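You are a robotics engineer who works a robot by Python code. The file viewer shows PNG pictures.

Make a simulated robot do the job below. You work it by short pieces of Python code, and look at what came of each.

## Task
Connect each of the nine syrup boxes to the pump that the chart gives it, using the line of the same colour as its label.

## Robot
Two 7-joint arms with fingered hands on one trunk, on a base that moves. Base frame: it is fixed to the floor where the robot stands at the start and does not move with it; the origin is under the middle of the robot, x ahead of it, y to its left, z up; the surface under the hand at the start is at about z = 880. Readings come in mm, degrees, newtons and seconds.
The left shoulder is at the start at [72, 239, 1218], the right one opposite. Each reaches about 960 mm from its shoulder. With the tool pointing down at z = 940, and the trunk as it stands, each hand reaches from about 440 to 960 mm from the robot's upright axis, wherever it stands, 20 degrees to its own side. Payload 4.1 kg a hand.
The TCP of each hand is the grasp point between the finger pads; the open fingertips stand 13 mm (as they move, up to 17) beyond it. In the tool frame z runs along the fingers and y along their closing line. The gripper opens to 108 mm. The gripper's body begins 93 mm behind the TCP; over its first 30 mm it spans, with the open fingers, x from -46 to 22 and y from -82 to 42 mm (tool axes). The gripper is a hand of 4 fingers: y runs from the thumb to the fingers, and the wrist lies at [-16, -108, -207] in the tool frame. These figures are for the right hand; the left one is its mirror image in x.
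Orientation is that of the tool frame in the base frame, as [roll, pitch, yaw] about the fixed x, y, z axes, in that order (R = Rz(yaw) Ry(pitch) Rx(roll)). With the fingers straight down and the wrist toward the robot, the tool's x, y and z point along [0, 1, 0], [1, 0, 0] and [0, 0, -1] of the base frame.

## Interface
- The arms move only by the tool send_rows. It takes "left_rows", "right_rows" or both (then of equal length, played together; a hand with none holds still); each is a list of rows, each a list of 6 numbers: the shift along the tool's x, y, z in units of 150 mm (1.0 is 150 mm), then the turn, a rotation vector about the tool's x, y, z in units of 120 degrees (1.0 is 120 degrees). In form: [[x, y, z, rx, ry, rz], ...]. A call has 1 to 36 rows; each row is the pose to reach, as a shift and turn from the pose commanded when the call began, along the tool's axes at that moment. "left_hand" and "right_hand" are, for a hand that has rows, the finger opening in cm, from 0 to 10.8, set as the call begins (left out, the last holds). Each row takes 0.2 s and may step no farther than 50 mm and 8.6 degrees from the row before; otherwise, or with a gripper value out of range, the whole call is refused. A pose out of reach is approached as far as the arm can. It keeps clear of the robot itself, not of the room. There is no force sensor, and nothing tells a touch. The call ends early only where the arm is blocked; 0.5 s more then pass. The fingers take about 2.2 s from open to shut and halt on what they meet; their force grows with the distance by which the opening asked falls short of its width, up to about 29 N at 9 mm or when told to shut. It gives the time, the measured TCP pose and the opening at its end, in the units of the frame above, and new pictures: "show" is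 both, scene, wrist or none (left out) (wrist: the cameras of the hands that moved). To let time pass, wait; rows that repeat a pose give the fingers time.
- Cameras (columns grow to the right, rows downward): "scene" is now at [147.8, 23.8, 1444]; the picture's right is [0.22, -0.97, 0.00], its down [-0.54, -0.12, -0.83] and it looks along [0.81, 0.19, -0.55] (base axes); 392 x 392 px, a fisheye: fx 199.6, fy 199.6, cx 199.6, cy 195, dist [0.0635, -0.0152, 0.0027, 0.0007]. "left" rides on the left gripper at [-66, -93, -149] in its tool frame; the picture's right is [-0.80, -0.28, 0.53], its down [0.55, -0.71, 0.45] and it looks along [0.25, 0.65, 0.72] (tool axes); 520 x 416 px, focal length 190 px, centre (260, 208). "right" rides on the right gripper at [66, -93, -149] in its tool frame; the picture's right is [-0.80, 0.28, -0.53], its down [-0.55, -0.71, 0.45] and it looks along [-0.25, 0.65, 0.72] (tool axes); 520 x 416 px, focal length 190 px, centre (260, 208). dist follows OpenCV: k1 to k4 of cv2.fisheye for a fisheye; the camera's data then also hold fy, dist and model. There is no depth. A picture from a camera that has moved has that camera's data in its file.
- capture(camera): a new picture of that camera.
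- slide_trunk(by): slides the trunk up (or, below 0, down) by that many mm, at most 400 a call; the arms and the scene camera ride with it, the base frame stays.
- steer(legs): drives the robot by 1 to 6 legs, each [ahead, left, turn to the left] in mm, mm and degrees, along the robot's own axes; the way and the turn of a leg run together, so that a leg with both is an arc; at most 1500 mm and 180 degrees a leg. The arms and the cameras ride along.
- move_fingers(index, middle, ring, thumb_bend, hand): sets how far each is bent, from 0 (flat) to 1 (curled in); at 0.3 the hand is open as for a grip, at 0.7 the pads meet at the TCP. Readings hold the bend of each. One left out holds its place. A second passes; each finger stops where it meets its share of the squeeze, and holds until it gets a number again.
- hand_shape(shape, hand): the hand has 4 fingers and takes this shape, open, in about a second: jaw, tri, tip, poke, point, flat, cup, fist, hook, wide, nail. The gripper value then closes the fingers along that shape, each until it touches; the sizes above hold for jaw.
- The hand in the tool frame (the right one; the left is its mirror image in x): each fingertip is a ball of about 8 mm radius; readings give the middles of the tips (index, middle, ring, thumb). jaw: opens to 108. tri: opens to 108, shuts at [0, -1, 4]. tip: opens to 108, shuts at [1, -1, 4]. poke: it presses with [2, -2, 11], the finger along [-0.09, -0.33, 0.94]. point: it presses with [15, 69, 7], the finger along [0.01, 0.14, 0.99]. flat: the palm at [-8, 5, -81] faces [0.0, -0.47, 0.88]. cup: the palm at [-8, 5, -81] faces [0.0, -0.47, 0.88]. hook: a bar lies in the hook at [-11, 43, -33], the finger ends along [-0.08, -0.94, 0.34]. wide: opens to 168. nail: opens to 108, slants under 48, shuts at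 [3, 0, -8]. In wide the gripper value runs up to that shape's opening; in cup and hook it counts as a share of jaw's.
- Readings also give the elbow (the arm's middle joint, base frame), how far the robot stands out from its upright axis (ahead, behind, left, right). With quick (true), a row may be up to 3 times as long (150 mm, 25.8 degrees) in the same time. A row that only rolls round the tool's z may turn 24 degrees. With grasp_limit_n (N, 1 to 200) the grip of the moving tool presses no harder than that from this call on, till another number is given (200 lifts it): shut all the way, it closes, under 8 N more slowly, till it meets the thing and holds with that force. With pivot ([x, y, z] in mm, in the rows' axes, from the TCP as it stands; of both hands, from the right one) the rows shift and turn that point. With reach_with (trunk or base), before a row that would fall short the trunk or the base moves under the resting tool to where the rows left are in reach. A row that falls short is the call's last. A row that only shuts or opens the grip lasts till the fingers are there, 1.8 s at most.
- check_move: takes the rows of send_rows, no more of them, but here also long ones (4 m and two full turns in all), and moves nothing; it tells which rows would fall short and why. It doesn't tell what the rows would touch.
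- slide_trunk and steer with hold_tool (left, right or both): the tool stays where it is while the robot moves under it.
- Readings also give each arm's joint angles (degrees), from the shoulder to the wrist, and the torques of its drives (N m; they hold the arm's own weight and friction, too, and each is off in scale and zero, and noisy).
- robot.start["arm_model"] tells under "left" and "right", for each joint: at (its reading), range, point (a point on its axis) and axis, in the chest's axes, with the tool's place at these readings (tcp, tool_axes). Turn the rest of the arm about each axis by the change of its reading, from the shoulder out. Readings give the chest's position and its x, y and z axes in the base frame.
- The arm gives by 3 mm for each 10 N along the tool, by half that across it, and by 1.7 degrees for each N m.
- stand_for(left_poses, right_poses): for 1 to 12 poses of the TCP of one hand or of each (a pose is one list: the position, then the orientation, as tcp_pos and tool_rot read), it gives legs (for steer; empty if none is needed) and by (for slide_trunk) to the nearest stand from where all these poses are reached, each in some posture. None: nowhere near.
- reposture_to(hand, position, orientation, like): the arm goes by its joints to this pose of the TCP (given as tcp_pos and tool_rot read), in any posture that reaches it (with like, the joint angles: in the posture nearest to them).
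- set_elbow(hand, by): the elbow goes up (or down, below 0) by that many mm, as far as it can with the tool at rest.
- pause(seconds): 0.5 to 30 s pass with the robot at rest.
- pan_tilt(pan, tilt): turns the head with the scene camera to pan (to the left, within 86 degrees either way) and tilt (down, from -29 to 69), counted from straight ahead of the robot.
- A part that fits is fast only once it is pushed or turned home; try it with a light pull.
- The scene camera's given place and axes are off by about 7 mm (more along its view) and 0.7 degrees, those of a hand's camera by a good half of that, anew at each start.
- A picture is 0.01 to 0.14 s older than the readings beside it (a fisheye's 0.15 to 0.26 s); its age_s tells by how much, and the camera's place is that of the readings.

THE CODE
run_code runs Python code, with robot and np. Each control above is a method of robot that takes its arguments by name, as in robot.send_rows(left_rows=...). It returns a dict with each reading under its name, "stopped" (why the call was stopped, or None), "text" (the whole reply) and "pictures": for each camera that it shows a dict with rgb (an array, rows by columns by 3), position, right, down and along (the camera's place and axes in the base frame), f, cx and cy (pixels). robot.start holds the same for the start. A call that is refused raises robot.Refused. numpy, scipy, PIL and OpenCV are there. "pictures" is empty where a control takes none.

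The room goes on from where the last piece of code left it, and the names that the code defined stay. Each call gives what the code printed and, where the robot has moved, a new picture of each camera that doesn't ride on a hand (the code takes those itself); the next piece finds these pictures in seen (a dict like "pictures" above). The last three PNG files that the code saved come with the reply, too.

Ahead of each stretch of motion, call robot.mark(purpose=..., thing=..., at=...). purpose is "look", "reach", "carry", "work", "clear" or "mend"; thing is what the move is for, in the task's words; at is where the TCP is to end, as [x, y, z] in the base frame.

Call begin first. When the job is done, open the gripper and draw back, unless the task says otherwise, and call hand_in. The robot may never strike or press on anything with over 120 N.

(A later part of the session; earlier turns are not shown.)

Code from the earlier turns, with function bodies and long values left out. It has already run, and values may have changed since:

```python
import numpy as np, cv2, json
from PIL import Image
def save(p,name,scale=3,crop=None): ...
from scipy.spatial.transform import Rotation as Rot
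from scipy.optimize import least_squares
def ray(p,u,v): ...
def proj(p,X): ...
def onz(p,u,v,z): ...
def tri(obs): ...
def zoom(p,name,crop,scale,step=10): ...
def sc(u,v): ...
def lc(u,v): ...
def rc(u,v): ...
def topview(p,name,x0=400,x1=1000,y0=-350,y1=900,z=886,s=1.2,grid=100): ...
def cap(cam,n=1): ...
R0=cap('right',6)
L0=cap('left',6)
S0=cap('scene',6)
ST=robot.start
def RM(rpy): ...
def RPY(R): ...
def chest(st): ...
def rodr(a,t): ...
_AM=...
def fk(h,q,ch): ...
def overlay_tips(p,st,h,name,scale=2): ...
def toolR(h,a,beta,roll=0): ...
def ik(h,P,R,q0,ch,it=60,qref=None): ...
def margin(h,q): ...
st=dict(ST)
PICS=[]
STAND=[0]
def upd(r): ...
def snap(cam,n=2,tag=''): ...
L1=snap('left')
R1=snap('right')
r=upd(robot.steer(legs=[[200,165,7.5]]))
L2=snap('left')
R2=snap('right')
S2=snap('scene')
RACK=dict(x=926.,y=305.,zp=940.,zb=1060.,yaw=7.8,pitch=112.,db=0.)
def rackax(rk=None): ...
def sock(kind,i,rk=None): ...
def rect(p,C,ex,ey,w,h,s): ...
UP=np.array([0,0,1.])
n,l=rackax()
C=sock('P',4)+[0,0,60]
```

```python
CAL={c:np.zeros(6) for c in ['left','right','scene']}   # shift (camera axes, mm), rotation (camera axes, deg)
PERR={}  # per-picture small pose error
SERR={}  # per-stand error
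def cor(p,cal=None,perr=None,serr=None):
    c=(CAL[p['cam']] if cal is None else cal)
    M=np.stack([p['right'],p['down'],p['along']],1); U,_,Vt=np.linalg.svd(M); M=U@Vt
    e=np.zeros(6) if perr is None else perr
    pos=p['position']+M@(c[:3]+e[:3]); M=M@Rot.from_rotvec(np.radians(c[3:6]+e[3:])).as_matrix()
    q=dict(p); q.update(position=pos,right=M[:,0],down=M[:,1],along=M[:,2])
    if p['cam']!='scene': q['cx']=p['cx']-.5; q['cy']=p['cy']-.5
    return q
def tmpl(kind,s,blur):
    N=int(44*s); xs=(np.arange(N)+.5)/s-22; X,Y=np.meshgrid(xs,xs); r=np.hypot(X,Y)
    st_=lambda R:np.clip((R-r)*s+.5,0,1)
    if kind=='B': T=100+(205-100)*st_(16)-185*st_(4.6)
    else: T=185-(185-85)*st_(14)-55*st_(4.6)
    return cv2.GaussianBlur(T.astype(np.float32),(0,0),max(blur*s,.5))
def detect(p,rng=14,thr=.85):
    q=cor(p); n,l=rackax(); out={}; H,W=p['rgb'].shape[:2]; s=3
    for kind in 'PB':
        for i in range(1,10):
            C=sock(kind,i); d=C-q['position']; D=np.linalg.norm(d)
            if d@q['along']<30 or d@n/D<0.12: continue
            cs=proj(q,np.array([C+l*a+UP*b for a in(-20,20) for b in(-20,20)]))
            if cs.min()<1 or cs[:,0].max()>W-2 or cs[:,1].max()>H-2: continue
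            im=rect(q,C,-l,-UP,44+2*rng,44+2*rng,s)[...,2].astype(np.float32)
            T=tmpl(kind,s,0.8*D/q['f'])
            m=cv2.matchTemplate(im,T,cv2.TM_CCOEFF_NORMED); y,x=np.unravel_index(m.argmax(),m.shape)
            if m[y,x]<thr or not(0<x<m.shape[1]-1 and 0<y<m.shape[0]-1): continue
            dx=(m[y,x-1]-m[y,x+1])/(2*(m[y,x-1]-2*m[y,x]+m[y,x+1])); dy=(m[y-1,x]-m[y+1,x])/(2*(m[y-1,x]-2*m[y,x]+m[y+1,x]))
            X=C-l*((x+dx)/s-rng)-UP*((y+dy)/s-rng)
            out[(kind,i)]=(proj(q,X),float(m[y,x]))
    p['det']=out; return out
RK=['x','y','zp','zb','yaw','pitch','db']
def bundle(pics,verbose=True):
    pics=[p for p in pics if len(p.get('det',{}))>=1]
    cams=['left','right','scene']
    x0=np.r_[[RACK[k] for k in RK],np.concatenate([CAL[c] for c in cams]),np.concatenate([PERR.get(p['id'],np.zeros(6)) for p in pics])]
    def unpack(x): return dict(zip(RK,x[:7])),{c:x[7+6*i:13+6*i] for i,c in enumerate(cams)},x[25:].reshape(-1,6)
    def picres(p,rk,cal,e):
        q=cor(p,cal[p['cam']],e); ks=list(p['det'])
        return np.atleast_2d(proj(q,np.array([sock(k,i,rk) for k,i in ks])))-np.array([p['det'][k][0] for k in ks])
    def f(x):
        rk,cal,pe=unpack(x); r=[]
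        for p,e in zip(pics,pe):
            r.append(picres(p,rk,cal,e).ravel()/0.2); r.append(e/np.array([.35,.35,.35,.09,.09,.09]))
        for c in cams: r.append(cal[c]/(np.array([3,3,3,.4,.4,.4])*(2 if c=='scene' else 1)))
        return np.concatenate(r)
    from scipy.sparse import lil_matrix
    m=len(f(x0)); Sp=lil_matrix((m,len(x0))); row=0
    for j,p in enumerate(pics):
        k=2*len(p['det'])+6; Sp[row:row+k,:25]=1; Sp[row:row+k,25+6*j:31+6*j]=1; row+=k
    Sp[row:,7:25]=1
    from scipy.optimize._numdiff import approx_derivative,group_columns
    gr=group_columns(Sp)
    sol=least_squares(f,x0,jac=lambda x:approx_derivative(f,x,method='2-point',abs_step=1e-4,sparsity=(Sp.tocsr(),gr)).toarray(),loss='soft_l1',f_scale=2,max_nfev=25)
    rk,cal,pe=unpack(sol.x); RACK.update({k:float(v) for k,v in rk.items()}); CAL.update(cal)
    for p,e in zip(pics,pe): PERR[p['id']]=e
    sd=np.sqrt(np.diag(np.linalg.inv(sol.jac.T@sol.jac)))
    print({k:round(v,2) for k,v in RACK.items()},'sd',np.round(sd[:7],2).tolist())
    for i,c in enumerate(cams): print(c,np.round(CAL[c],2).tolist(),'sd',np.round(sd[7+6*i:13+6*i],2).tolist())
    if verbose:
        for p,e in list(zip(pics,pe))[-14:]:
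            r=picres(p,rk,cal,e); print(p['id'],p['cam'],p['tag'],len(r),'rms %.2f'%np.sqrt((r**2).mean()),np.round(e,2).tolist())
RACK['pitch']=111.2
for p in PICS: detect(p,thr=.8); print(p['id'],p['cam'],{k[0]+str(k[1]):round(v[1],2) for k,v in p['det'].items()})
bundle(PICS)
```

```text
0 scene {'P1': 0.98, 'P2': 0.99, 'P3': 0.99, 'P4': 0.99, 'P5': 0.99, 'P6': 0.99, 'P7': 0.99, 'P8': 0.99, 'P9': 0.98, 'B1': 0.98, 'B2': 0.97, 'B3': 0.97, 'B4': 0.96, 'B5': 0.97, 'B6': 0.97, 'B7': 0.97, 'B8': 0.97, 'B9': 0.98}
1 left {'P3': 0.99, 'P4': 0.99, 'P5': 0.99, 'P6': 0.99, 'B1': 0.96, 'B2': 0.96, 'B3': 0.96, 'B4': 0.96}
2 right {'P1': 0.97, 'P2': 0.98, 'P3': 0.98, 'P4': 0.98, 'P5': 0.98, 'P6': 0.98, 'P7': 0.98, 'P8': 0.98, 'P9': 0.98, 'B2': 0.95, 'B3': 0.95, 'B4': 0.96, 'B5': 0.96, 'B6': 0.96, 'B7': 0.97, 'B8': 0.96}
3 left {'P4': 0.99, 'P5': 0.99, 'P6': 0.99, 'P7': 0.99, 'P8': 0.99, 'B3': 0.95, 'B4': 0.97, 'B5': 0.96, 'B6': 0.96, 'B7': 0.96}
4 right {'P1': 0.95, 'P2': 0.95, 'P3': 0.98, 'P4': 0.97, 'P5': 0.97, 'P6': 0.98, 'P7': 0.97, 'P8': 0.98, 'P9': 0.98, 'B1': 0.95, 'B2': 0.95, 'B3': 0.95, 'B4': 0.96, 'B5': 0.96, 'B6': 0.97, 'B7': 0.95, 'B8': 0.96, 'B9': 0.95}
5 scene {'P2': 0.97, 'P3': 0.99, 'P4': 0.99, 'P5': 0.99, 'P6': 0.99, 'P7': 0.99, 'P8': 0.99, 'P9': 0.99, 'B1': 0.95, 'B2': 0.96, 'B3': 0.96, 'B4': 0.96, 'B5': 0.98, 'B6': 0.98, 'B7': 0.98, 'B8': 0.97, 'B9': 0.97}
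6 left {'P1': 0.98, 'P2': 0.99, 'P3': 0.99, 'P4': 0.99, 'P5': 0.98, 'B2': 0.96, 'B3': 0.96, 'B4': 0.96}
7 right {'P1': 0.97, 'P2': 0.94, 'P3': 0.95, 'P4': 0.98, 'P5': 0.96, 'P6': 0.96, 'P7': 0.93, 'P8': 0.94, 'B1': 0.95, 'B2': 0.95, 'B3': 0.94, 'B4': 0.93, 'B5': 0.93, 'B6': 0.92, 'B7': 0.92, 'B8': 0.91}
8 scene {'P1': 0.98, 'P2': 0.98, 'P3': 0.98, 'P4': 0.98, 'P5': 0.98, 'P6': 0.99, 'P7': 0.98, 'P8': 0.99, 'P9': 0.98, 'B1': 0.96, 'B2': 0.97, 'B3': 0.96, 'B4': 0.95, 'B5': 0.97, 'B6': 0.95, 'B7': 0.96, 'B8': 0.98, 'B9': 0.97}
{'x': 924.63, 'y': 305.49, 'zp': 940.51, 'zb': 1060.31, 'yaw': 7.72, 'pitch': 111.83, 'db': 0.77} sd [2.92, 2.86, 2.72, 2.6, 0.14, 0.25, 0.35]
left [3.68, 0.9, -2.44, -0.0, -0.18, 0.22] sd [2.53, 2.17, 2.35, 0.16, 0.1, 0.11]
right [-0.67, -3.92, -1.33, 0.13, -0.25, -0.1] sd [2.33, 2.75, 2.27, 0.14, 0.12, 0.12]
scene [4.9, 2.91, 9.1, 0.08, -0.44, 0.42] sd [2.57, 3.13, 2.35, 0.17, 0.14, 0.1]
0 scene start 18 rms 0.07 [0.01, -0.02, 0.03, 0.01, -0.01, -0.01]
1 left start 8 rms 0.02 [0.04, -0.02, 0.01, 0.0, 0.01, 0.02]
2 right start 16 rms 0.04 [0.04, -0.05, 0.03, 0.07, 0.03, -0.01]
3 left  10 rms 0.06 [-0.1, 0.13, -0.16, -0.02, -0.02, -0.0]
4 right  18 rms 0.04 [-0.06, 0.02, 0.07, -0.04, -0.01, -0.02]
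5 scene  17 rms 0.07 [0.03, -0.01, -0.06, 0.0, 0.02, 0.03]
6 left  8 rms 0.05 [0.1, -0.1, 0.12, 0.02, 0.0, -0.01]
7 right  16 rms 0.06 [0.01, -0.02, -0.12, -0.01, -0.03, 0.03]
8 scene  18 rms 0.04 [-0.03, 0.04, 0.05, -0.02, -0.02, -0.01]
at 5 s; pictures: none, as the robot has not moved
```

```python
from scipy.ndimage import map_coordinates, gaussian_filter1d
from scipy.spatial import ConvexHull
PL=dict(r=9.5,L=32.,pr=4.,pl=16.,zt=880.)
def cp(p): return cor(p,None,PERR.get(p['id']))
def basis(a):
    a=a/np.linalg.norm(a); u=np.cross(a,[0.13,0.21,1.]); u/=np.linalg.norm(u); return a,u,np.cross(a,u)
def sil_params(q,C,a,r,s0,s1,ns=10,ne=7):
    # (s along the axis, angle) of outline points of a cylinder
    a,u,v=basis(a); w=q['position']-C; wp=w-a*(w@a); d=np.linalg.norm(wp); t0=np.arctan2(wp@v,wp@u); h=np.arccos(min(r/d,1))
    out=[]
    for sg in(-1,1):
        for s in np.linspace(s0+2,s1-2,ns): out.append((s,t0+sg*h,0,sg))
    for s,sg in((s0,-1),(s1,1)):
        vis=(w@a-s)*sg>0
        ts=t0+np.pi+np.linspace(-1,1,ne)*(np.pi-h)*.7 if vis else t0+np.linspace(-1,1,ne)*h*.7
        for t in ts: out.append((s,t,1,sg))
    return np.array(out)
def sil(q,C,a,r,s0,s1,ns=10,ne=7):
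    sp=sil_params(q,C,a,r,s0,s1,ns,ne); a,u,v=basis(a)
    rad=np.cos(sp[:,1:2])*u+np.sin(sp[:,1:2])*v; X=C+sp[:,:1]*a+r*rad
    T=np.where(sp[:,2:3]==0,a,np.cross(a,rad)); uv=proj(q,X); t=proj(q,X+T*.1)-uv
    N=np.stack([t[:,1],-t[:,0]],1); N/=np.linalg.norm(N,axis=1)[:,None]
    N*=np.sign(((uv-proj(q,C+a*(s0+s1)/2))*N).sum(1))[:,None]
    return uv,N,sp,X
def feat(rgb,col):
    f=rgb.astype(np.float32)
    if col=='white': return f.mean(2)
    hue=dict(orange=[1,.45,.1],yellow=[1,.85,.1],red=[1,.2,.2],blue=[.15,.4,1],green=[.2,.8,.25],purple=[.55,.2,.9],pink=[1,.55,.7],brown=[1,.55,.35])[col]
    h=np.array(hue)-np.mean(hue); h/=np.linalg.norm(h)
    return f@h.astype(np.float32)
def edges(F,uv,N,w=3):
    ts=np.arange(-w-1.5,w+1.51,.25); P=uv[:,None]+N[:,None]*ts[None,:,None]
    pr=map_coordinates(F,[P[...,1],P[...,0]],order=3,mode='nearest')
    g=-gaussian_filter1d(pr,2,axis=1,order=1)*4; g2=g[:,6:-6]; k=g2.argmax(1)+6; i=np.arange(len(k))
    den=g[i,k-1]-2*g[i,k]+g[i,k+1]; off=np.clip((g[i,k-1]-g[i,k+1])/(2*np.where(np.abs(den)<1e-6,-1e-6,den)),-1,1)
    ok=(k>6)&(k<len(ts)-7)
    return ts[k]+off*.25,np.where(ok,g[i,k],0)
def lying(x,pl=None):
    pl=pl or PL; return np.array([x[0],x[1],pl['zt']+pl['r']]),np.array([np.cos(np.radians(x[2])),np.sin(np.radians(x[2])),0])
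def fit_lying(pics,col,x,its=(4,3,2,1.5)):
    x=np.array(x,float); qs=[cp(p) for p in pics]; Fs=[feat(p['rgb'],col) for p in pics]
    for w in its:
        C,a=lying(x); obs=[]
        for q,F in zip(qs,Fs):
            uv,N,sp,_=sil(q,C,a,PL['r'],-PL['L']/2,PL['L']/2); t,g=edges(F,uv,N,w)
            obs.append((q,uv+N*t[:,None],N,np.clip(g/max(np.percentile(g,70),1e-3),0,1)))
        def f(x):
            C,a=lying(x); return np.concatenate([((sil(q,C,a,PL['r'],-PL['L']/2,PL['L']/2)[0]-E)*N).sum(1)*W for q,E,N,W in obs])
        s=least_squares(f,x,loss='soft_l1',f_scale=.5); x=s.x
    return x,np.sqrt(np.mean(s.fun**2)),obs
def draw_plug(p,C,a,scale=8,half=32,extra=(),q=None):
    q=q or cp(p); c=proj(q,C+a*6); x0,y0=int(c[0]-half),int(c[1]-half)
    M=np.array([[scale,0,(.5-x0)*scale-.5],[0,scale,(.5-y0)*scale-.5]],float)
    im=cv2.warpAffine(p['rgb'],M,(2*half*scale,2*half*scale),flags=cv2.INTER_CUBIC)
    def pt(u): return tuple(np.round(M@np.r_[u,1]).astype(int).tolist())
    for u in sil(q,C,a,PL['r'],-PL['L']/2,PL['L']/2)[0]: cv2.circle(im,pt(u),1,(0,255,255),-1)
    aa,u_,v_=basis(a); T=C+aa*(PL['L']/2+PL['pl']-PL['pr'])
    for u in sil(q,C,a,PL['pr'],PL['L']/2,PL['L']/2+PL['pl']-PL['pr']+2,5,1)[0][:10]: cv2.circle(im,pt(u),1,(255,0,255),-1)
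    d=T-q['position']; d,e1,e2=basis(d)
    for t in np.linspace(0,2*np.pi,16,endpoint=False):
        e=np.cos(t)*e1+np.sin(t)*e2
        if e@aa>0: cv2.circle(im,pt(proj(q,T+PL['pr']*e)),1,(255,0,255),-1)
    for X in extra: cv2.drawMarker(im,pt(proj(q,X)),(0,255,0),cv2.MARKER_CROSS,9,1)
    return im
def tile(ims,nc,name):
    h=max(i.shape[0] for i in ims); w=max(i.shape[1] for i in ims); nr=(len(ims)+nc-1)//nc
    o=np.zeros((h*nr,w*nc,3),np.uint8)
    for k,i in enumerate(ims): o[k//nc*h:k//nc*h+i.shape[0],k%nc*w:k%nc*w+i.shape[1]]=i
    Image.fromarray(o).save(name)
cases=[('blue',[470,568,190],[L0,R2]),('yellow',[600,172,95],[L0,L1,R0]),('yellow',[552,152,120],[L0,L1,R0]),('red',[575,735,97],[L0,L2]),('red',[620,752,97],[L0,L2,R2]),('orange',[832,291,-8],[L0,L1,L2,R0]),('purple',[822,407,-15],[L0,L1,L2,R0])]
X0=[fit_lying(ps,c,x)[0] for c,x,ps in cases]
for it in range(3):
    OB=[fit_lying(ps,c,x,(2,))[2] for (c,_,ps),x in zip(cases,X0)]
    def f(z):
        pl=dict(r=z[0],L=z[1],zt=z[2]); out=[]
        for x,obs in zip(z[3:].reshape(-1,3),OB):
            C,a=lying(x,pl); out+=[((sil(q,C,a,pl['r'],-pl['L']/2,pl['L']/2)[0]-E)*N).sum(1)*W for q,E,N,W in obs]
        return np.concatenate(out)
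    s=least_squares(f,np.r_[PL['r'],PL['L'],PL['zt'],np.ravel(X0)],loss='soft_l1',f_scale=.5)
    PL.update(r=s.x[0],L=s.x[1],zt=s.x[2]); X0=s.x[3:].reshape(-1,3); print(PL,np.sqrt(np.mean(s.fun**2)))
print(X0)
tile([draw_plug(p,*lying(x),7,28) for (c,_,ps),x in zip(cases,X0) for p in ps if p['cam']=='left'][:12],4,'a.png')
```

```text
{'r': np.float64(8.181681613304173), 'L': np.float64(29.368999697133276), 'pr': 4.0, 'pl': 16.0, 'zt': np.float64(881.7697138046922)} 0.26956053509124767
{'r': np.float64(8.064004523012256), 'L': np.float64(26.65047652694665), 'pr': 4.0, 'pl': 16.0, 'zt': np.float64(881.9297195568788)} 0.303395201397787
{'r': np.float64(8.0587328768855), 'L': np.float64(25.887724517872975), 'pr': 4.0, 'pl': 16.0, 'zt': np.float64(882.0836040331321)} 0.35160905914033963
[[468.2 564.5 196.2]
 [598.7 175.9  99.4]
 [552.9 155.9 121.4]
 [575.6 734.8 107.1]
 [617.6 752.3 106.5]
 [832.3 294.   -9. ]
 [820.8 410.9 -11.6]]
at 5 s; pictures: a.png
```

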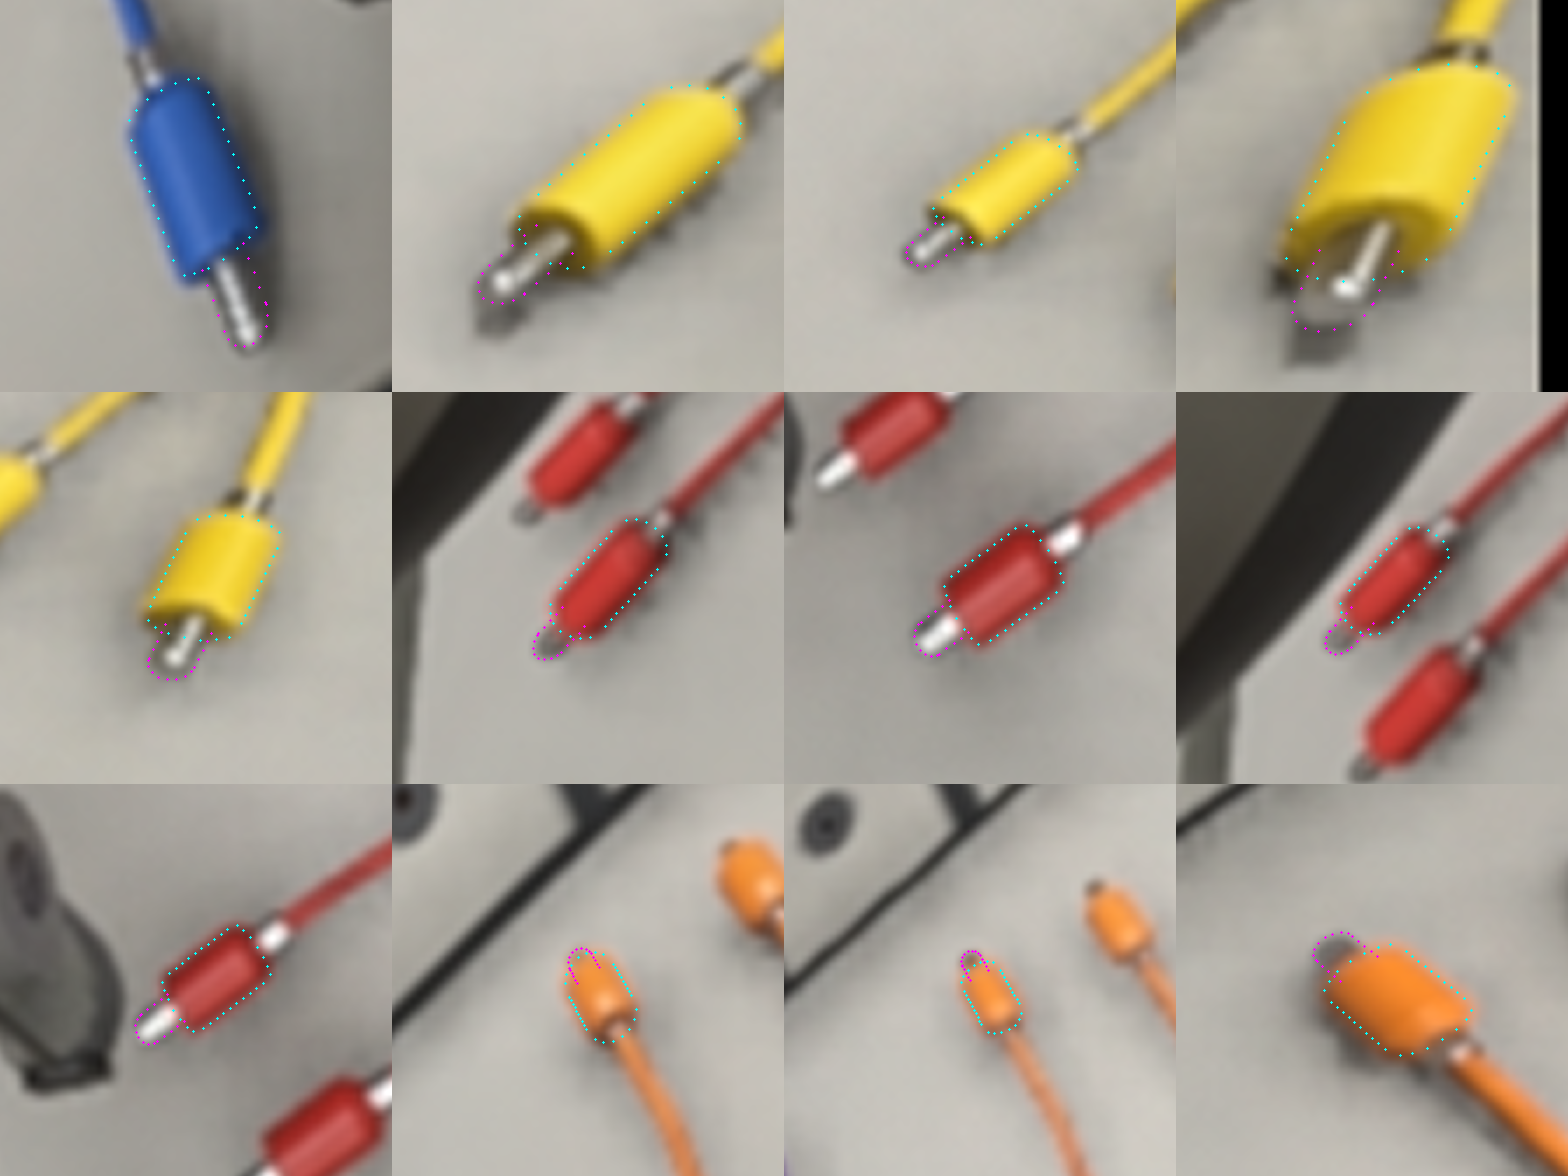

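```python
PL.update(r=8.6,L=28.,zt=881.,pr=3.75,pl=15.)
W1,e,_=fit_lying([R0,R1,R2,S2],'white',[862,-22,8]); print(W1,e)
W2,e,_=fit_lying([R0,R1,S2],'white',[865,-83,3]); print(W2,e)
tile([draw_plug(p,*lying(x),10,14) for x in(W1,W2) for p in [R0,R1,R2,S2]],4,'a.png')
ch=chest(st)
C,a=lying(W1); Rg=toolR('right',a,30)
Pg=C+[0,0,7]; 
qg,e,er,pts=ik('right',Pg,Rg,[20,0,0,75,-35,-75,110],ch); print(qg,e,er,pts[3])
Ph=Pg-a*70+[0,0,110]
qh,e,er,pts=ik('right',Ph,Rg,qg,ch,qref=qg); print(Ph,qh,e,er,pts[3])
q0=np.array(st['right_joint angles'])
for t in np.linspace(0,1,8):
    p,R,pts,_=fk('right',q0+(qh-q0)*t,ch); print(p,pts[5],pts[3])
im=topview(cp(S2),'b.png',z=886)
```

```text
[862.  -19.4   7.8] 0.36869697843895566
[866.5 -79.2   1.2] 0.3206960190089464
[ 14.1  -2.3 -10.8  82.1 -43.1 -80.6 116.6] 3.815819576998806e-13 2.1804391280205518e-14 [ 410.6  -10.2 1021.8]
[ 792.7  -28.9 1006.6] [  9.3  -4.3 -12.5 107.8 -45.6 -96.1 101.3] 2.2925328558047906e-13 4.0210510655227544e-15 [ 378.1   -2.6 1014.3]
[ 671.8  228.5 1661.8] [ 566.3  198.5 1868.8] [ 590.9  -85.2 1675.9]
[ 765.7  263.7 1588.1] [ 650.5  214.3 1785.8] [ 657.   -62.1 1581.3]
[ 838.9  280.9 1503.3] [ 713.6  212.6 1689. ] [ 692.9  -47.8 1466.5]
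[ 892.   273.2 1411.2] [ 753.7  195.5 1583.5] [ 692.6  -39.9 1343.6]
[ 923.3  235.3 1311.9] [ 768.8  166.9 1474. ] [ 654.9  -35.2 1225.9]
[ 924.6  166.7 1205.5] [ 757.6  131.6 1365.9] [ 583.7  -29.7 1125.8]
[ 883.7   73.8 1098.4] [ 720.7   95.2 1265.2] [ 487.6  -19.8 1053.2]
[ 792.7  -28.9 1006.6] [ 661.5   62.6 1177.7] [ 378.1   -2.6 1014.3]
at 5 s; pictures: a.png, b.png
```

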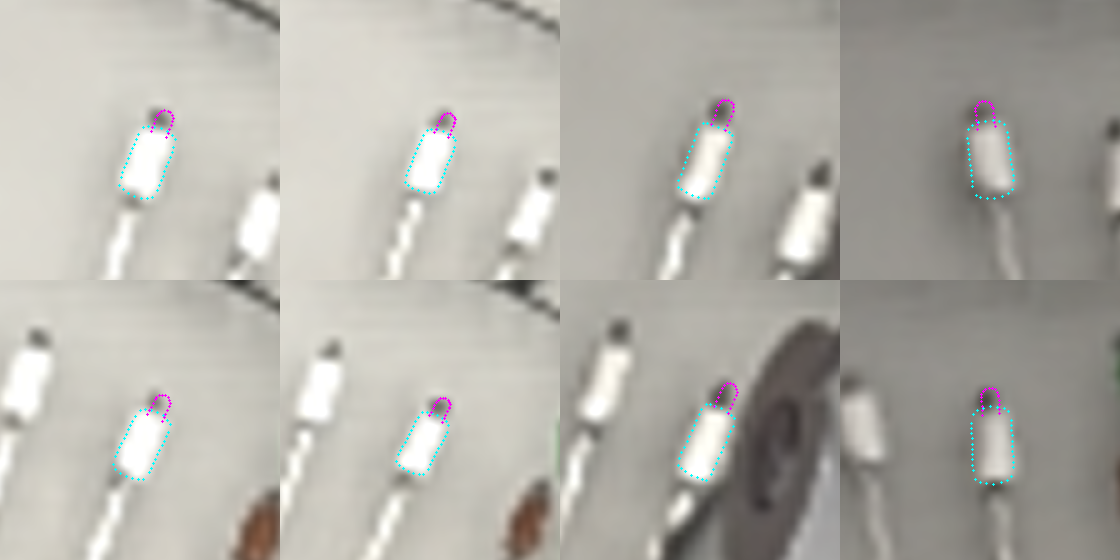

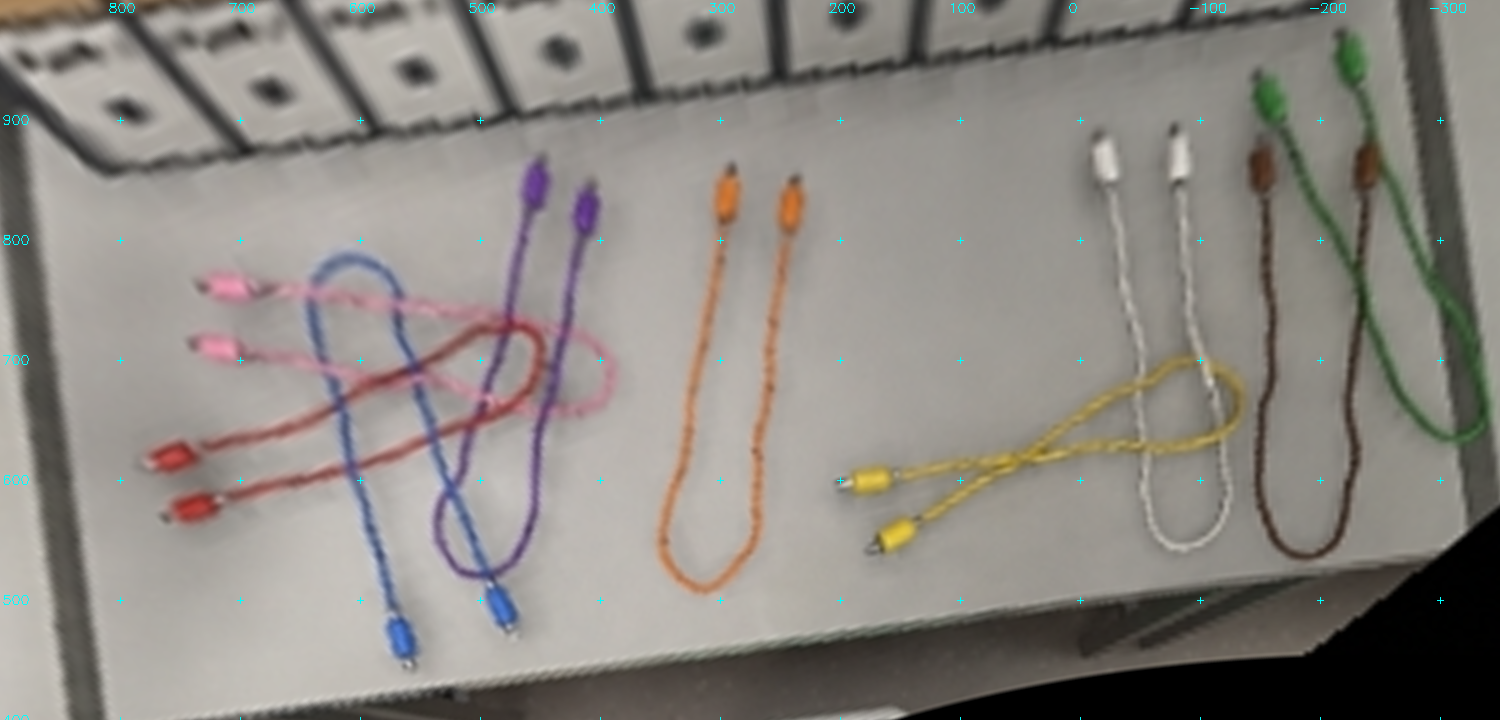

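```python
from scipy.spatial.transform import Slerp
def pose(h): return np.array(st[h+'_tcp_pos'],float),RM(st[h+'_tool_rot'])
def ang(Ra,Rb): return np.degrees(np.linalg.norm(Rot.from_matrix(Ra.T@Rb).as_rotvec()))
def dense(P0,R0_,wps,smooth=.12):
    Ps=[P0]+[np.array(w[0],float) for w in wps]; Rs=[R0_]
    for w in wps: Rs.append(w[1] if len(w)>1 and w[1] is not None else Rs[-1])
    c=np.r_[0,np.cumsum([max(np.linalg.norm(Ps[i+1]-Ps[i])/45,ang(Rs[i],Rs[i+1])/8,1e-3) for i in range(len(wps))])]
    N=400; t=np.linspace(0,c[-1],N); P=np.stack([np.interp(t,c,np.array(Ps)[:,k]) for k in range(3)],1)
    Q=Slerp(c,Rot.from_matrix(np.array(Rs)))(np.clip(t,0,c[-1])).as_quat()
    for i in range(1,N):
        if Q[i]@Q[i-1]<0: Q[i]*=-1
    if len(wps)>1:
        sg=min(0.45*np.diff(c).min(),1.2)/c[-1]*N
        def sm(A):
            E=np.vstack([2*A[0]-A[:0:-1],A,2*A[-1]-A[-2::-1]]); return gaussian_filter1d(E,max(sg,.01),axis=0)[N-1:2*N-1]
        P=sm(P); Q=sm(Q)
    return P,Rot.from_quat(Q)
def timing(P,Rr,v,w,n=None):
    d=np.maximum(np.linalg.norm(np.diff(P,axis=0),axis=1)/v,np.degrees((Rr[:-1].inv()*Rr[1:]).magnitude())/w); c=np.r_[0,np.cumsum(d+1e-9)]
    if n is None: n=int(np.ceil(c[-1]+1.2)) if c[-1]>1 else (2 if c[-1]>.4 else 1)
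    sp=np.ones(n)
    if n>=4: sp[0]=.55; sp[-1]=.35
    elif n>=2: sp[0]=.8; sp[-1]=.6
    s=np.cumsum(sp)/sp.sum()*c[-1]; ii=np.interp(s,c,np.arange(len(c)))
    Pn=np.stack([np.interp(ii,np.arange(len(c)),P[:,k]) for k in range(3)],1)
    return Pn,Slerp(np.arange(len(c)),Rr)(np.clip(ii,0,len(c)-1)).as_matrix()
def plan(h,wps,v=44,w=8,n=None):
    P0,Rr=pose(h); return timing(*dense(P0,Rr,wps),v,w,n)
def torows(h,Pn,Rn):
    P0,Rr=pose(h)
    return [list(map(float,np.r_[Rr.T@(p-P0)/150,np.degrees(Rot.from_matrix(Rr.T@R).as_rotvec())/120])) for p,R in zip(Pn,Rn)]
def simq(h,Pn,Rn,show=True):
    q=np.array(st[h+'_joint angles']); ch=chest(st)
    for k,(p,R) in enumerate(zip(Pn,Rn)):
        q,e,er,pts=ik(h,p,R,q,ch,it=14)
        if show and (k%3==0 or k==len(Pn)-1): print(k,p,q,'%.0f %.0f'%(e,er),'elbow',pts[3])
    return q
def move(v=44,w=8,check=True,dry=False,lim=None,hold=0,left_hand=None,right_hand=None,**hw):
    pl={h:plan(h,wps,v,w) for h,wps in hw.items()}; n=max(len(p[0]) for p in pl.values())
    pl={h:(p if len(p[0])==n else plan(h,hw[h],v,w,n)) for h,p in pl.items()}
    kw={h+'_rows':torows(h,*p) for h,p in pl.items()}
    for k in kw: kw[k]+= [kw[k][-1]]*hold
    if check or dry:
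        c=robot.check_move(**kw)
        if dry:
            print(n,'rows',c['text'])
            for h in pl: simq(h,*pl[h])
            return c
        if not chk_ok(c): raise RuntimeError(c['text'])
    if left_hand is not None: kw['left_hand']=left_hand
    if right_hand is not None: kw['right_hand']=right_hand
    if lim is not None: kw['grasp_limit_n']=lim
    r=upd(robot.send_rows(**kw))
    for h in pl:
        p,R=pose(h); print(h,'at',p,'off',p-pl[h][0][-1],'%.1f deg'%ang(R,pl[h][1][-1]),'open',st[h+'_opening'],'q',np.round(st[h+'_joint angles']).astype(int),'elbow z',st[h+'_elbow'][2])
    return r
c=move(right=[(Ph,Rg)],dry=True); print(c)
```

```text
18 rows right hand would fall short: row 9, 10, 11, 12, 13, 14, 15, 16, 17, 18 (row 9: joint 4, 6 at its end (1 is at the shoulder); short by 22.0 mm and 3.0 degrees; another posture of the arm reaches the last pose; with reach_with the robot looks for a place from which the rows are in reach)
right fingertips at the last pose, as now bent (base frame): [[810.0, -90.0, 1009.0], [794.0, -93.0, 1000.0], [776.0, -96.0, 994.0], [779.0, 29.0, 1003.0]]
0 [ 682.6  221.5 1638.1] [ 135.2   51.8  -69.3  102.2  105.4 -100.7   85.3] 0 0 elbow [ 545.3 -121.6 1711.1]
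3 [ 702.8  175.5 1522.2] [134.9  60.6 -83.8 124.8  98.9 -90.4 110.5] 0 0 elbow [ 535.9 -177.3 1697.2]
6 [ 723.   129.6 1406.3] [127.1  63.1 -93.1 139.9  84.6 -90.  137.6] 0 0 elbow [ 562.9 -199.1 1659.3]
9 [ 743.2   83.7 1290.5] [110.2  61.8 -99.  143.   66.8 -97.6 162. ] 24 4 elbow [ 614.3 -210.5 1579.5]
12 [ 763.4   37.7 1174.6] [  76.3   58.2  -87.8  143.    46.1 -114.   171. ] 3 1 elbow [ 642.  -243.  1400.2]
15 [ 783.6   -8.2 1058.7] [  46.2   51.1  -73.7  129.3   22.3 -114.   169.4] 22 5 elbow [ 585.  -261.4 1233. ]
17 [ 792.7  -28.9 1006.6] [  19.7   29.6  -43.3  114.7  -11.8 -114.   138.8] 10 2 elbow [ 468.5 -192.5 1072.5]
{'stopped': None, 'text': 'right hand would fall short: row 9, 10, 11, 12, 13, 14, 15, 16, 17, 18 (row 9: joint 4, 6 at its end (1 is at the shoulder); short by 22.0 mm and 3.0 degrees; another posture of the arm reaches the last pose; with reach_with the robot looks for a place from which the rows are in reach)\nright fingertips at the last pose, as now bent (base frame): [[810.0, -90.0, 1009.0], [794.0, -93.0, 1000.0], [776.0, -96.0, 994.0], [779.0, 29.0, 1003.0]]', 'right hand would fall short': 'row 9, 10, 11, 12, 13, 14, 15, 16, 17, 18 (row 9: joint 4, 6 at its end (1 is at the shoulder); short by 22.0 mm and 3.0 degrees; another posture of the arm reaches the last pose; with reach_with the robot looks for a place from which the rows are in reach)', 'right fingertips at the last pose, as now bent (base frame)': [[810.0, -90.0, 1009.0], [794.0, -93.0, 1000.0], [776.0, -96.0, 994.0], [779.0, 29.0, 1003.0]], 'pictures': {}}
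at 5 s; pictures: scene
```

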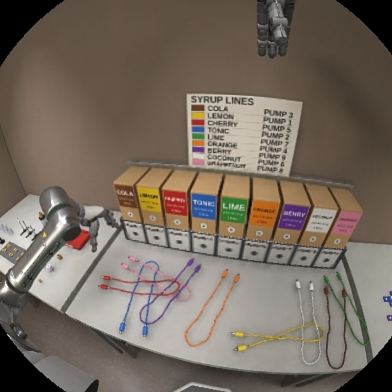

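```python
def chk_ok(c): return 'fall short' not in c['text'] or 'no row' in c['text'].lower()
wps=[]
for t in np.linspace(0,1,8)[1:]:
    p,R,pts,_=fk('right',q0+(qh-q0)*t,ch); b=np.sin(np.pi*t)
    wps.append((p+np.array([-125,-110,0])*b,R))
wps[-1]=(Ph,Rg)
c=move(right=wps,dry=True)
```

```text
18 rows every row is in reach
right fingertips at the last pose, as now bent (base frame): [[810.0, -90.0, 1009.0], [794.0, -93.0, 1000.0], [776.0, -96.0, 994.0], [779.0, 29.0, 1003.0]]
0 [ 688.6  225.7 1637.9] [133.5  51.8 -67.8 102.  104.2 -99.5  84.5] 0 0 elbow [ 552.2 -123.6 1704.6]
3 [ 735.3  198.4 1519.2] [124.5  63.5 -77.4 124.2  90.6 -80.7 105.7] 0 0 elbow [ 564.8 -202.7 1654.8]
6 [ 773.6  161.2 1400.2] [105.   69.1 -79.6 137.5  65.7 -76.5 129.4] 0 0 elbow [ 592.3 -255.5 1565.6]
9 [ 808.   115.1 1283.2] [ 76.   66.5 -71.9 139.9  41.4 -86.  144.6] 0 0 elbow [ 612.6 -283.8 1428.1]
12 [ 827.4   60.7 1166.5] [  44.8   52.8  -55.7  133.4   19.8 -102.   144.3] 0 0 elbow [ 581.4 -272.7 1242.5]
15 [ 811.2   -0.7 1053.7] [  19.5   24.8  -35.3  118.7  -14.6 -111.3  124.2] 0 0 elbow [ 467.3 -165.8 1061.2]
17 [ 792.7  -28.9 1006.6] [  9.8   0.3 -16.5 108.4 -41.9 -99.8 105.3] 0 0 elbow [ 386.1  -30.6 1013.5]
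at 5 s; pictures: scene
```

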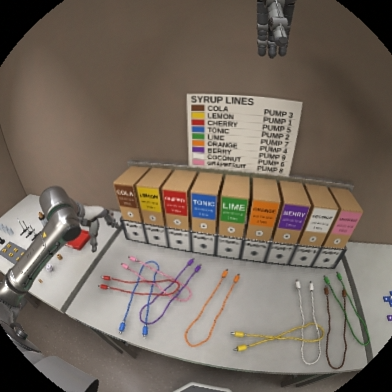

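```python
robot.mark(purpose='reach',thing='white coconut line, first connector',at=Pg.tolist())
r=upd(robot.hand_shape(shape='tri',hand='right'))
r=move(right=wps,right_hand=3.6); print(r['text'])
R3=snap('right',3,'over W1'); S3=snap('scene'); L3=snap('left')
print(detect(R3).keys()); detect(S3)
bundle(PICS)
overlay_tips(cp(R3),st,'right','a.png'); save(S3,'b.png',3)
```

```text
right at [ 793.4  -29.4 1007. ] off [ 0.7 -0.5  0.4] 0.6 deg open 37.3 q [  40   49  -72  122   17 -115  173] elbow z 1198.9
time_s: 10.2
left_tcp_pos: [645.9, 672.8, 1147.9]
left_tool_rot: [-179.8, 0.2, 97.4]
left_opening: 107.4
left_shape: jaw
left_bend: [0.3, 0.3, 0.3, 0.3]
left_fingertips: [[-9.2, 60.7, 4.1], [10.7, 61.3, 4.0], [28.0, 61.7, 0.3], [7.1, -60.8, 2.6]]
left_joint angles: [4.7, 57.7, 5.3, 133.2, 48.8, -88.4, 34.1]
left_joint torques: [10.37, 21.71, 8.99, 4.81, -1.65, 0.43, 0.22]
left_elbow: [246.4, 748.8, 1187.0]
right_tcp_pos: [793.4, -29.4, 1007.0]
right_tool_rot: [-179.6, -30.3, 7.9]
right_opening: 37.3
right_shape: tri
right_bend: [0.57, 0.57, 0.95, 0.56]
right_fingertips: [[8.9, 25.9, 4.2], [-10.3, 25.5, 4.2], [-27.0, -7.1, -60.3], [-2.3, -25.8, 3.4]]
right_joint angles: [39.7, 49.0, -72.0, 122.0, 16.7, -115.3, 172.6]
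right_joint torques: [12.82, 6.91, 5.39, 2.38, -1.13, -0.71, -0.01]
right_elbow: [560.0, -267.1, 1198.9]
right joints allow a turn about the tool's z of: [0.0, -150.0]
trunk travel left (down, up): [-893.0, 47.0]
robot x, y, heading: [191.4, 176.2, 7.0]
stands out: [596.0, 289.0, 650.0, 549.0]
chest position: [196.9, 174.9, 1385.6]
chest axes: [[0.9918, 0.1278, -0.003], [-0.1278, 0.9918, -0.0007], [0.0029, 0.0011, 1.0]]
head pan, tilt: [13.0, 33.3]
dict_keys([('P', 7), ('P', 8), ('P', 9), ('B', 8), ('B', 9)])
{'x': 924.82, 'y': 303.35, 'zp': 938.25, 'zb': 1058.35, 'yaw': 7.65, 'pitch': 112.08, 'db': 0.84} sd [1.31, 1.13, 2.3, 2.25, 0.11, 0.12, 0.25]
left [5.51, 1.16, -2.22, 0.0, -0.13, 0.27] sd [1.79, 1.34, 1.96, 0.15, 0.09, 0.09]
right [0.64, -3.05, -1.52, 0.03, -0.24, -0.08] sd [1.12, 1.21, 2.14, 0.09, 0.09, 0.1]
scene [6.53, 4.61, 8.12, 0.07, -0.41, 0.46] sd [1.7, 2.46, 1.77, 0.14, 0.11, 0.08]
0 scene start 18 rms 0.07 [0.03, -0.0, -0.01, -0.0, 0.01, -0.01]
1 left start 8 rms 0.03 [0.1, 0.02, -0.02, -0.01, 0.04, 0.03]
2 right start 16 rms 0.04 [0.05, -0.01, 0.06, 0.04, 0.04, -0.02]
3 left  10 rms 0.07 [-0.09, 0.12, -0.2, -0.01, -0.02, 0.0]
4 right  18 rms 0.04 [-0.03, 0.04, 0.06, -0.05, 0.0, -0.02]
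5 scene  17 rms 0.07 [0.05, -0.01, -0.1, 0.0, 0.03, 0.03]
6 left  8 rms 0.06 [0.04, -0.13, 0.18, 0.02, -0.03, -0.02]
7 right  16 rms 0.06 [-0.02, -0.03, -0.03, 0.0, -0.01, 0.05]
8 scene  18 rms 0.04 [-0.04, 0.01, 0.04, -0.0, -0.02, -0.0]
9 right over W1 5 rms 0.08 [0.01, -0.03, -0.11, 0.0, -0.04, -0.01]
10 scene  17 rms 0.05 [-0.01, 0.02, 0.1, 0.0, -0.03, -0.01]
at 10 s; pictures: scene, a.png, b.png
```

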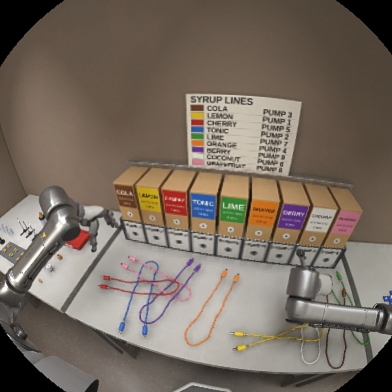

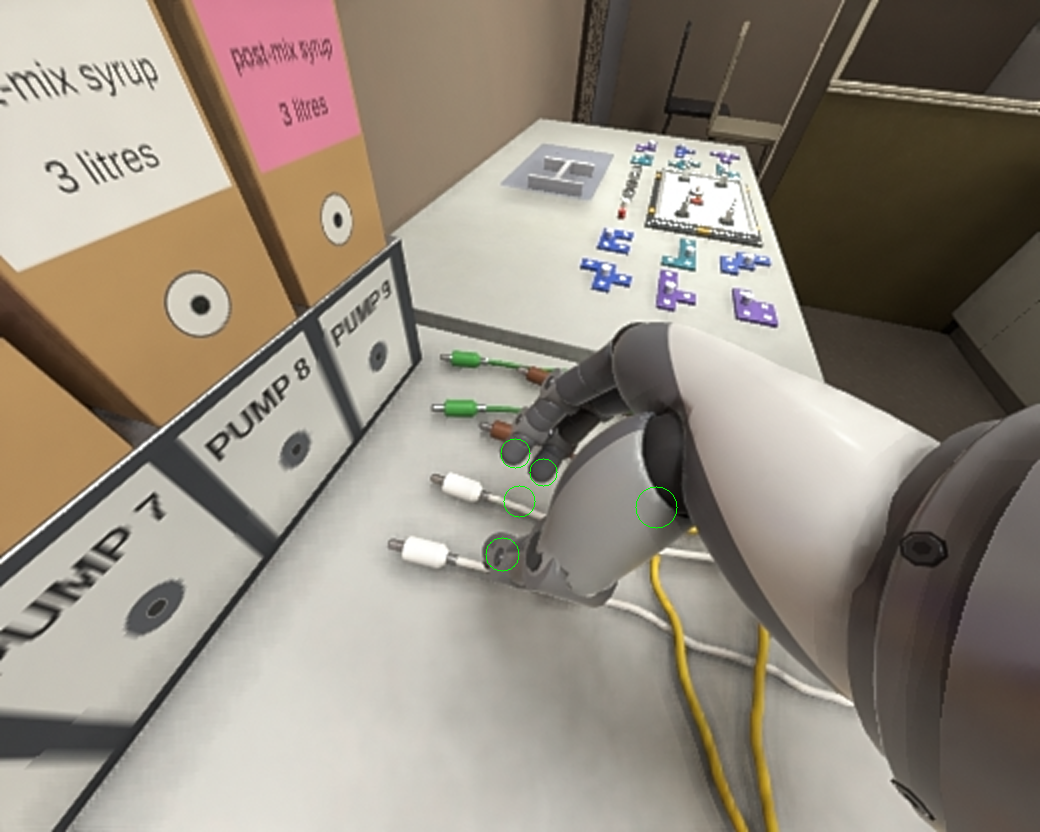

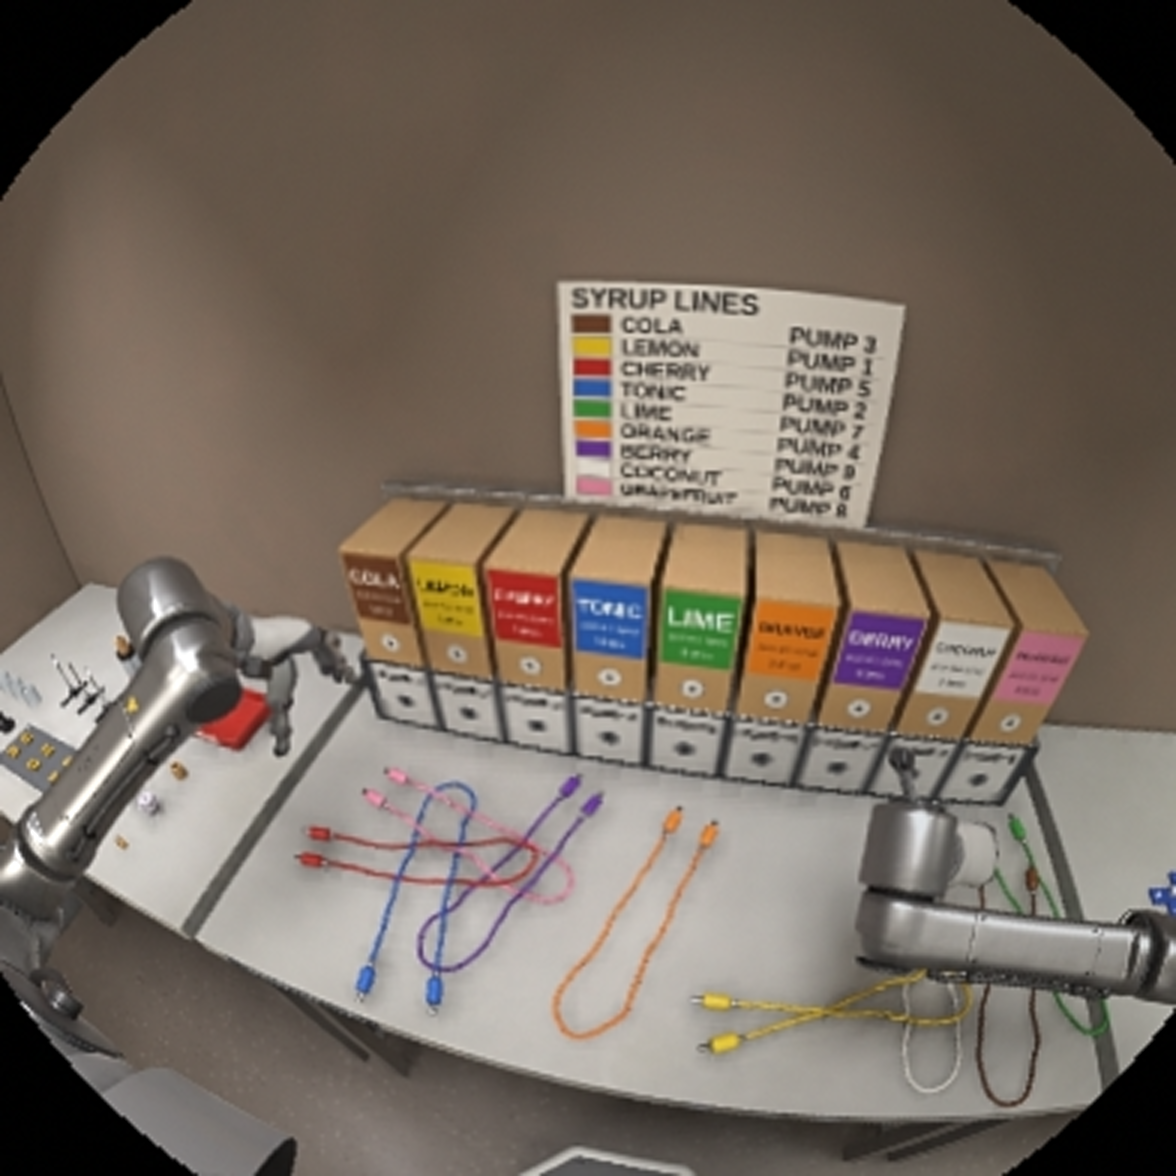

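```python
P_,R_=pose('right'); print('tcp',proj(cp(S3),P_),'cam',proj(cp(S3),R3['position']),'idx',proj(cp(S3),P_+R_@np.array(st['right_fingertips'][0])))
zoom(S3,'c.png',(270,235,350,330),10)
r=upd(robot.set_elbow(hand='right',by=-170)); print(st['right_joint angles'],st['right_elbow'],st['right_tcp_pos'],st['right_tool_rot'])
R4=snap('right',3,'over W1'); detect(R4)
def refit_dims(cases,X0,its=3):
    X0=np.array(X0,float)
    for it in range(its):
        OB=[fit_lying(ps,c,x,(2,))[2] for (c,ps),x in zip(cases,X0)]
        def f(z):
            pl=dict(r=z[0],L=z[1],zt=z[2]); out=[]
            for x,obs in zip(z[3:].reshape(-1,3),OB):
                C,a=lying(x,pl); out+=[((sil(q,C,a,pl['r'],-pl['L']/2,pl['L']/2)[0]-E)*N).sum(1)*W for q,E,N,W in obs]
            return np.concatenate(out)
        s=least_squares(f,np.r_[PL['r'],PL['L'],PL['zt'],np.ravel(X0)],loss='soft_l1',f_scale=.5); X0=s.x[3:].reshape(-1,3)
        print(np.round(s.x[:3],2).tolist(),np.sqrt(np.mean(s.fun**2)))
    return s.x[:3],X0
PL['zt']=879
d,X=refit_dims([('white',[R0,R1,R2,R3,R4]),('white',[R0,R1,R3,R4]),('green',[R0,R1,R3,R4])],[W1,W2,[912,-158,25]]); print(X)
PL.update(r=d[0],L=d[1],zt=d[2])
tile([draw_plug(R4,*lying(x),10,26) for x in X],3,'a.png')
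```

```text
tcp [309.4 282.2] cam [301.4 254.8] idx [315.5 280.1]
[39.7, 49.1, -71.9, 121.9, 16.7, -115.2, 172.5] [560.0, -267.1, 1198.9] [795.4, -28.9, 1006.2] [-179.6, -30.2, 7.9]
[8.11, 28.33, 880.43] 0.3022521915911274
[8.09, 28.64, 880.62] 0.30490072592782796
[8.09, 28.66, 880.63] 0.30255495245213604
[[ 860.1  -21.    11.7]
 [ 863.9  -81.2    5. ]
 [ 911.4 -159.3   24.6]]
at 11 s; pictures: scene, c.png, a.png
```

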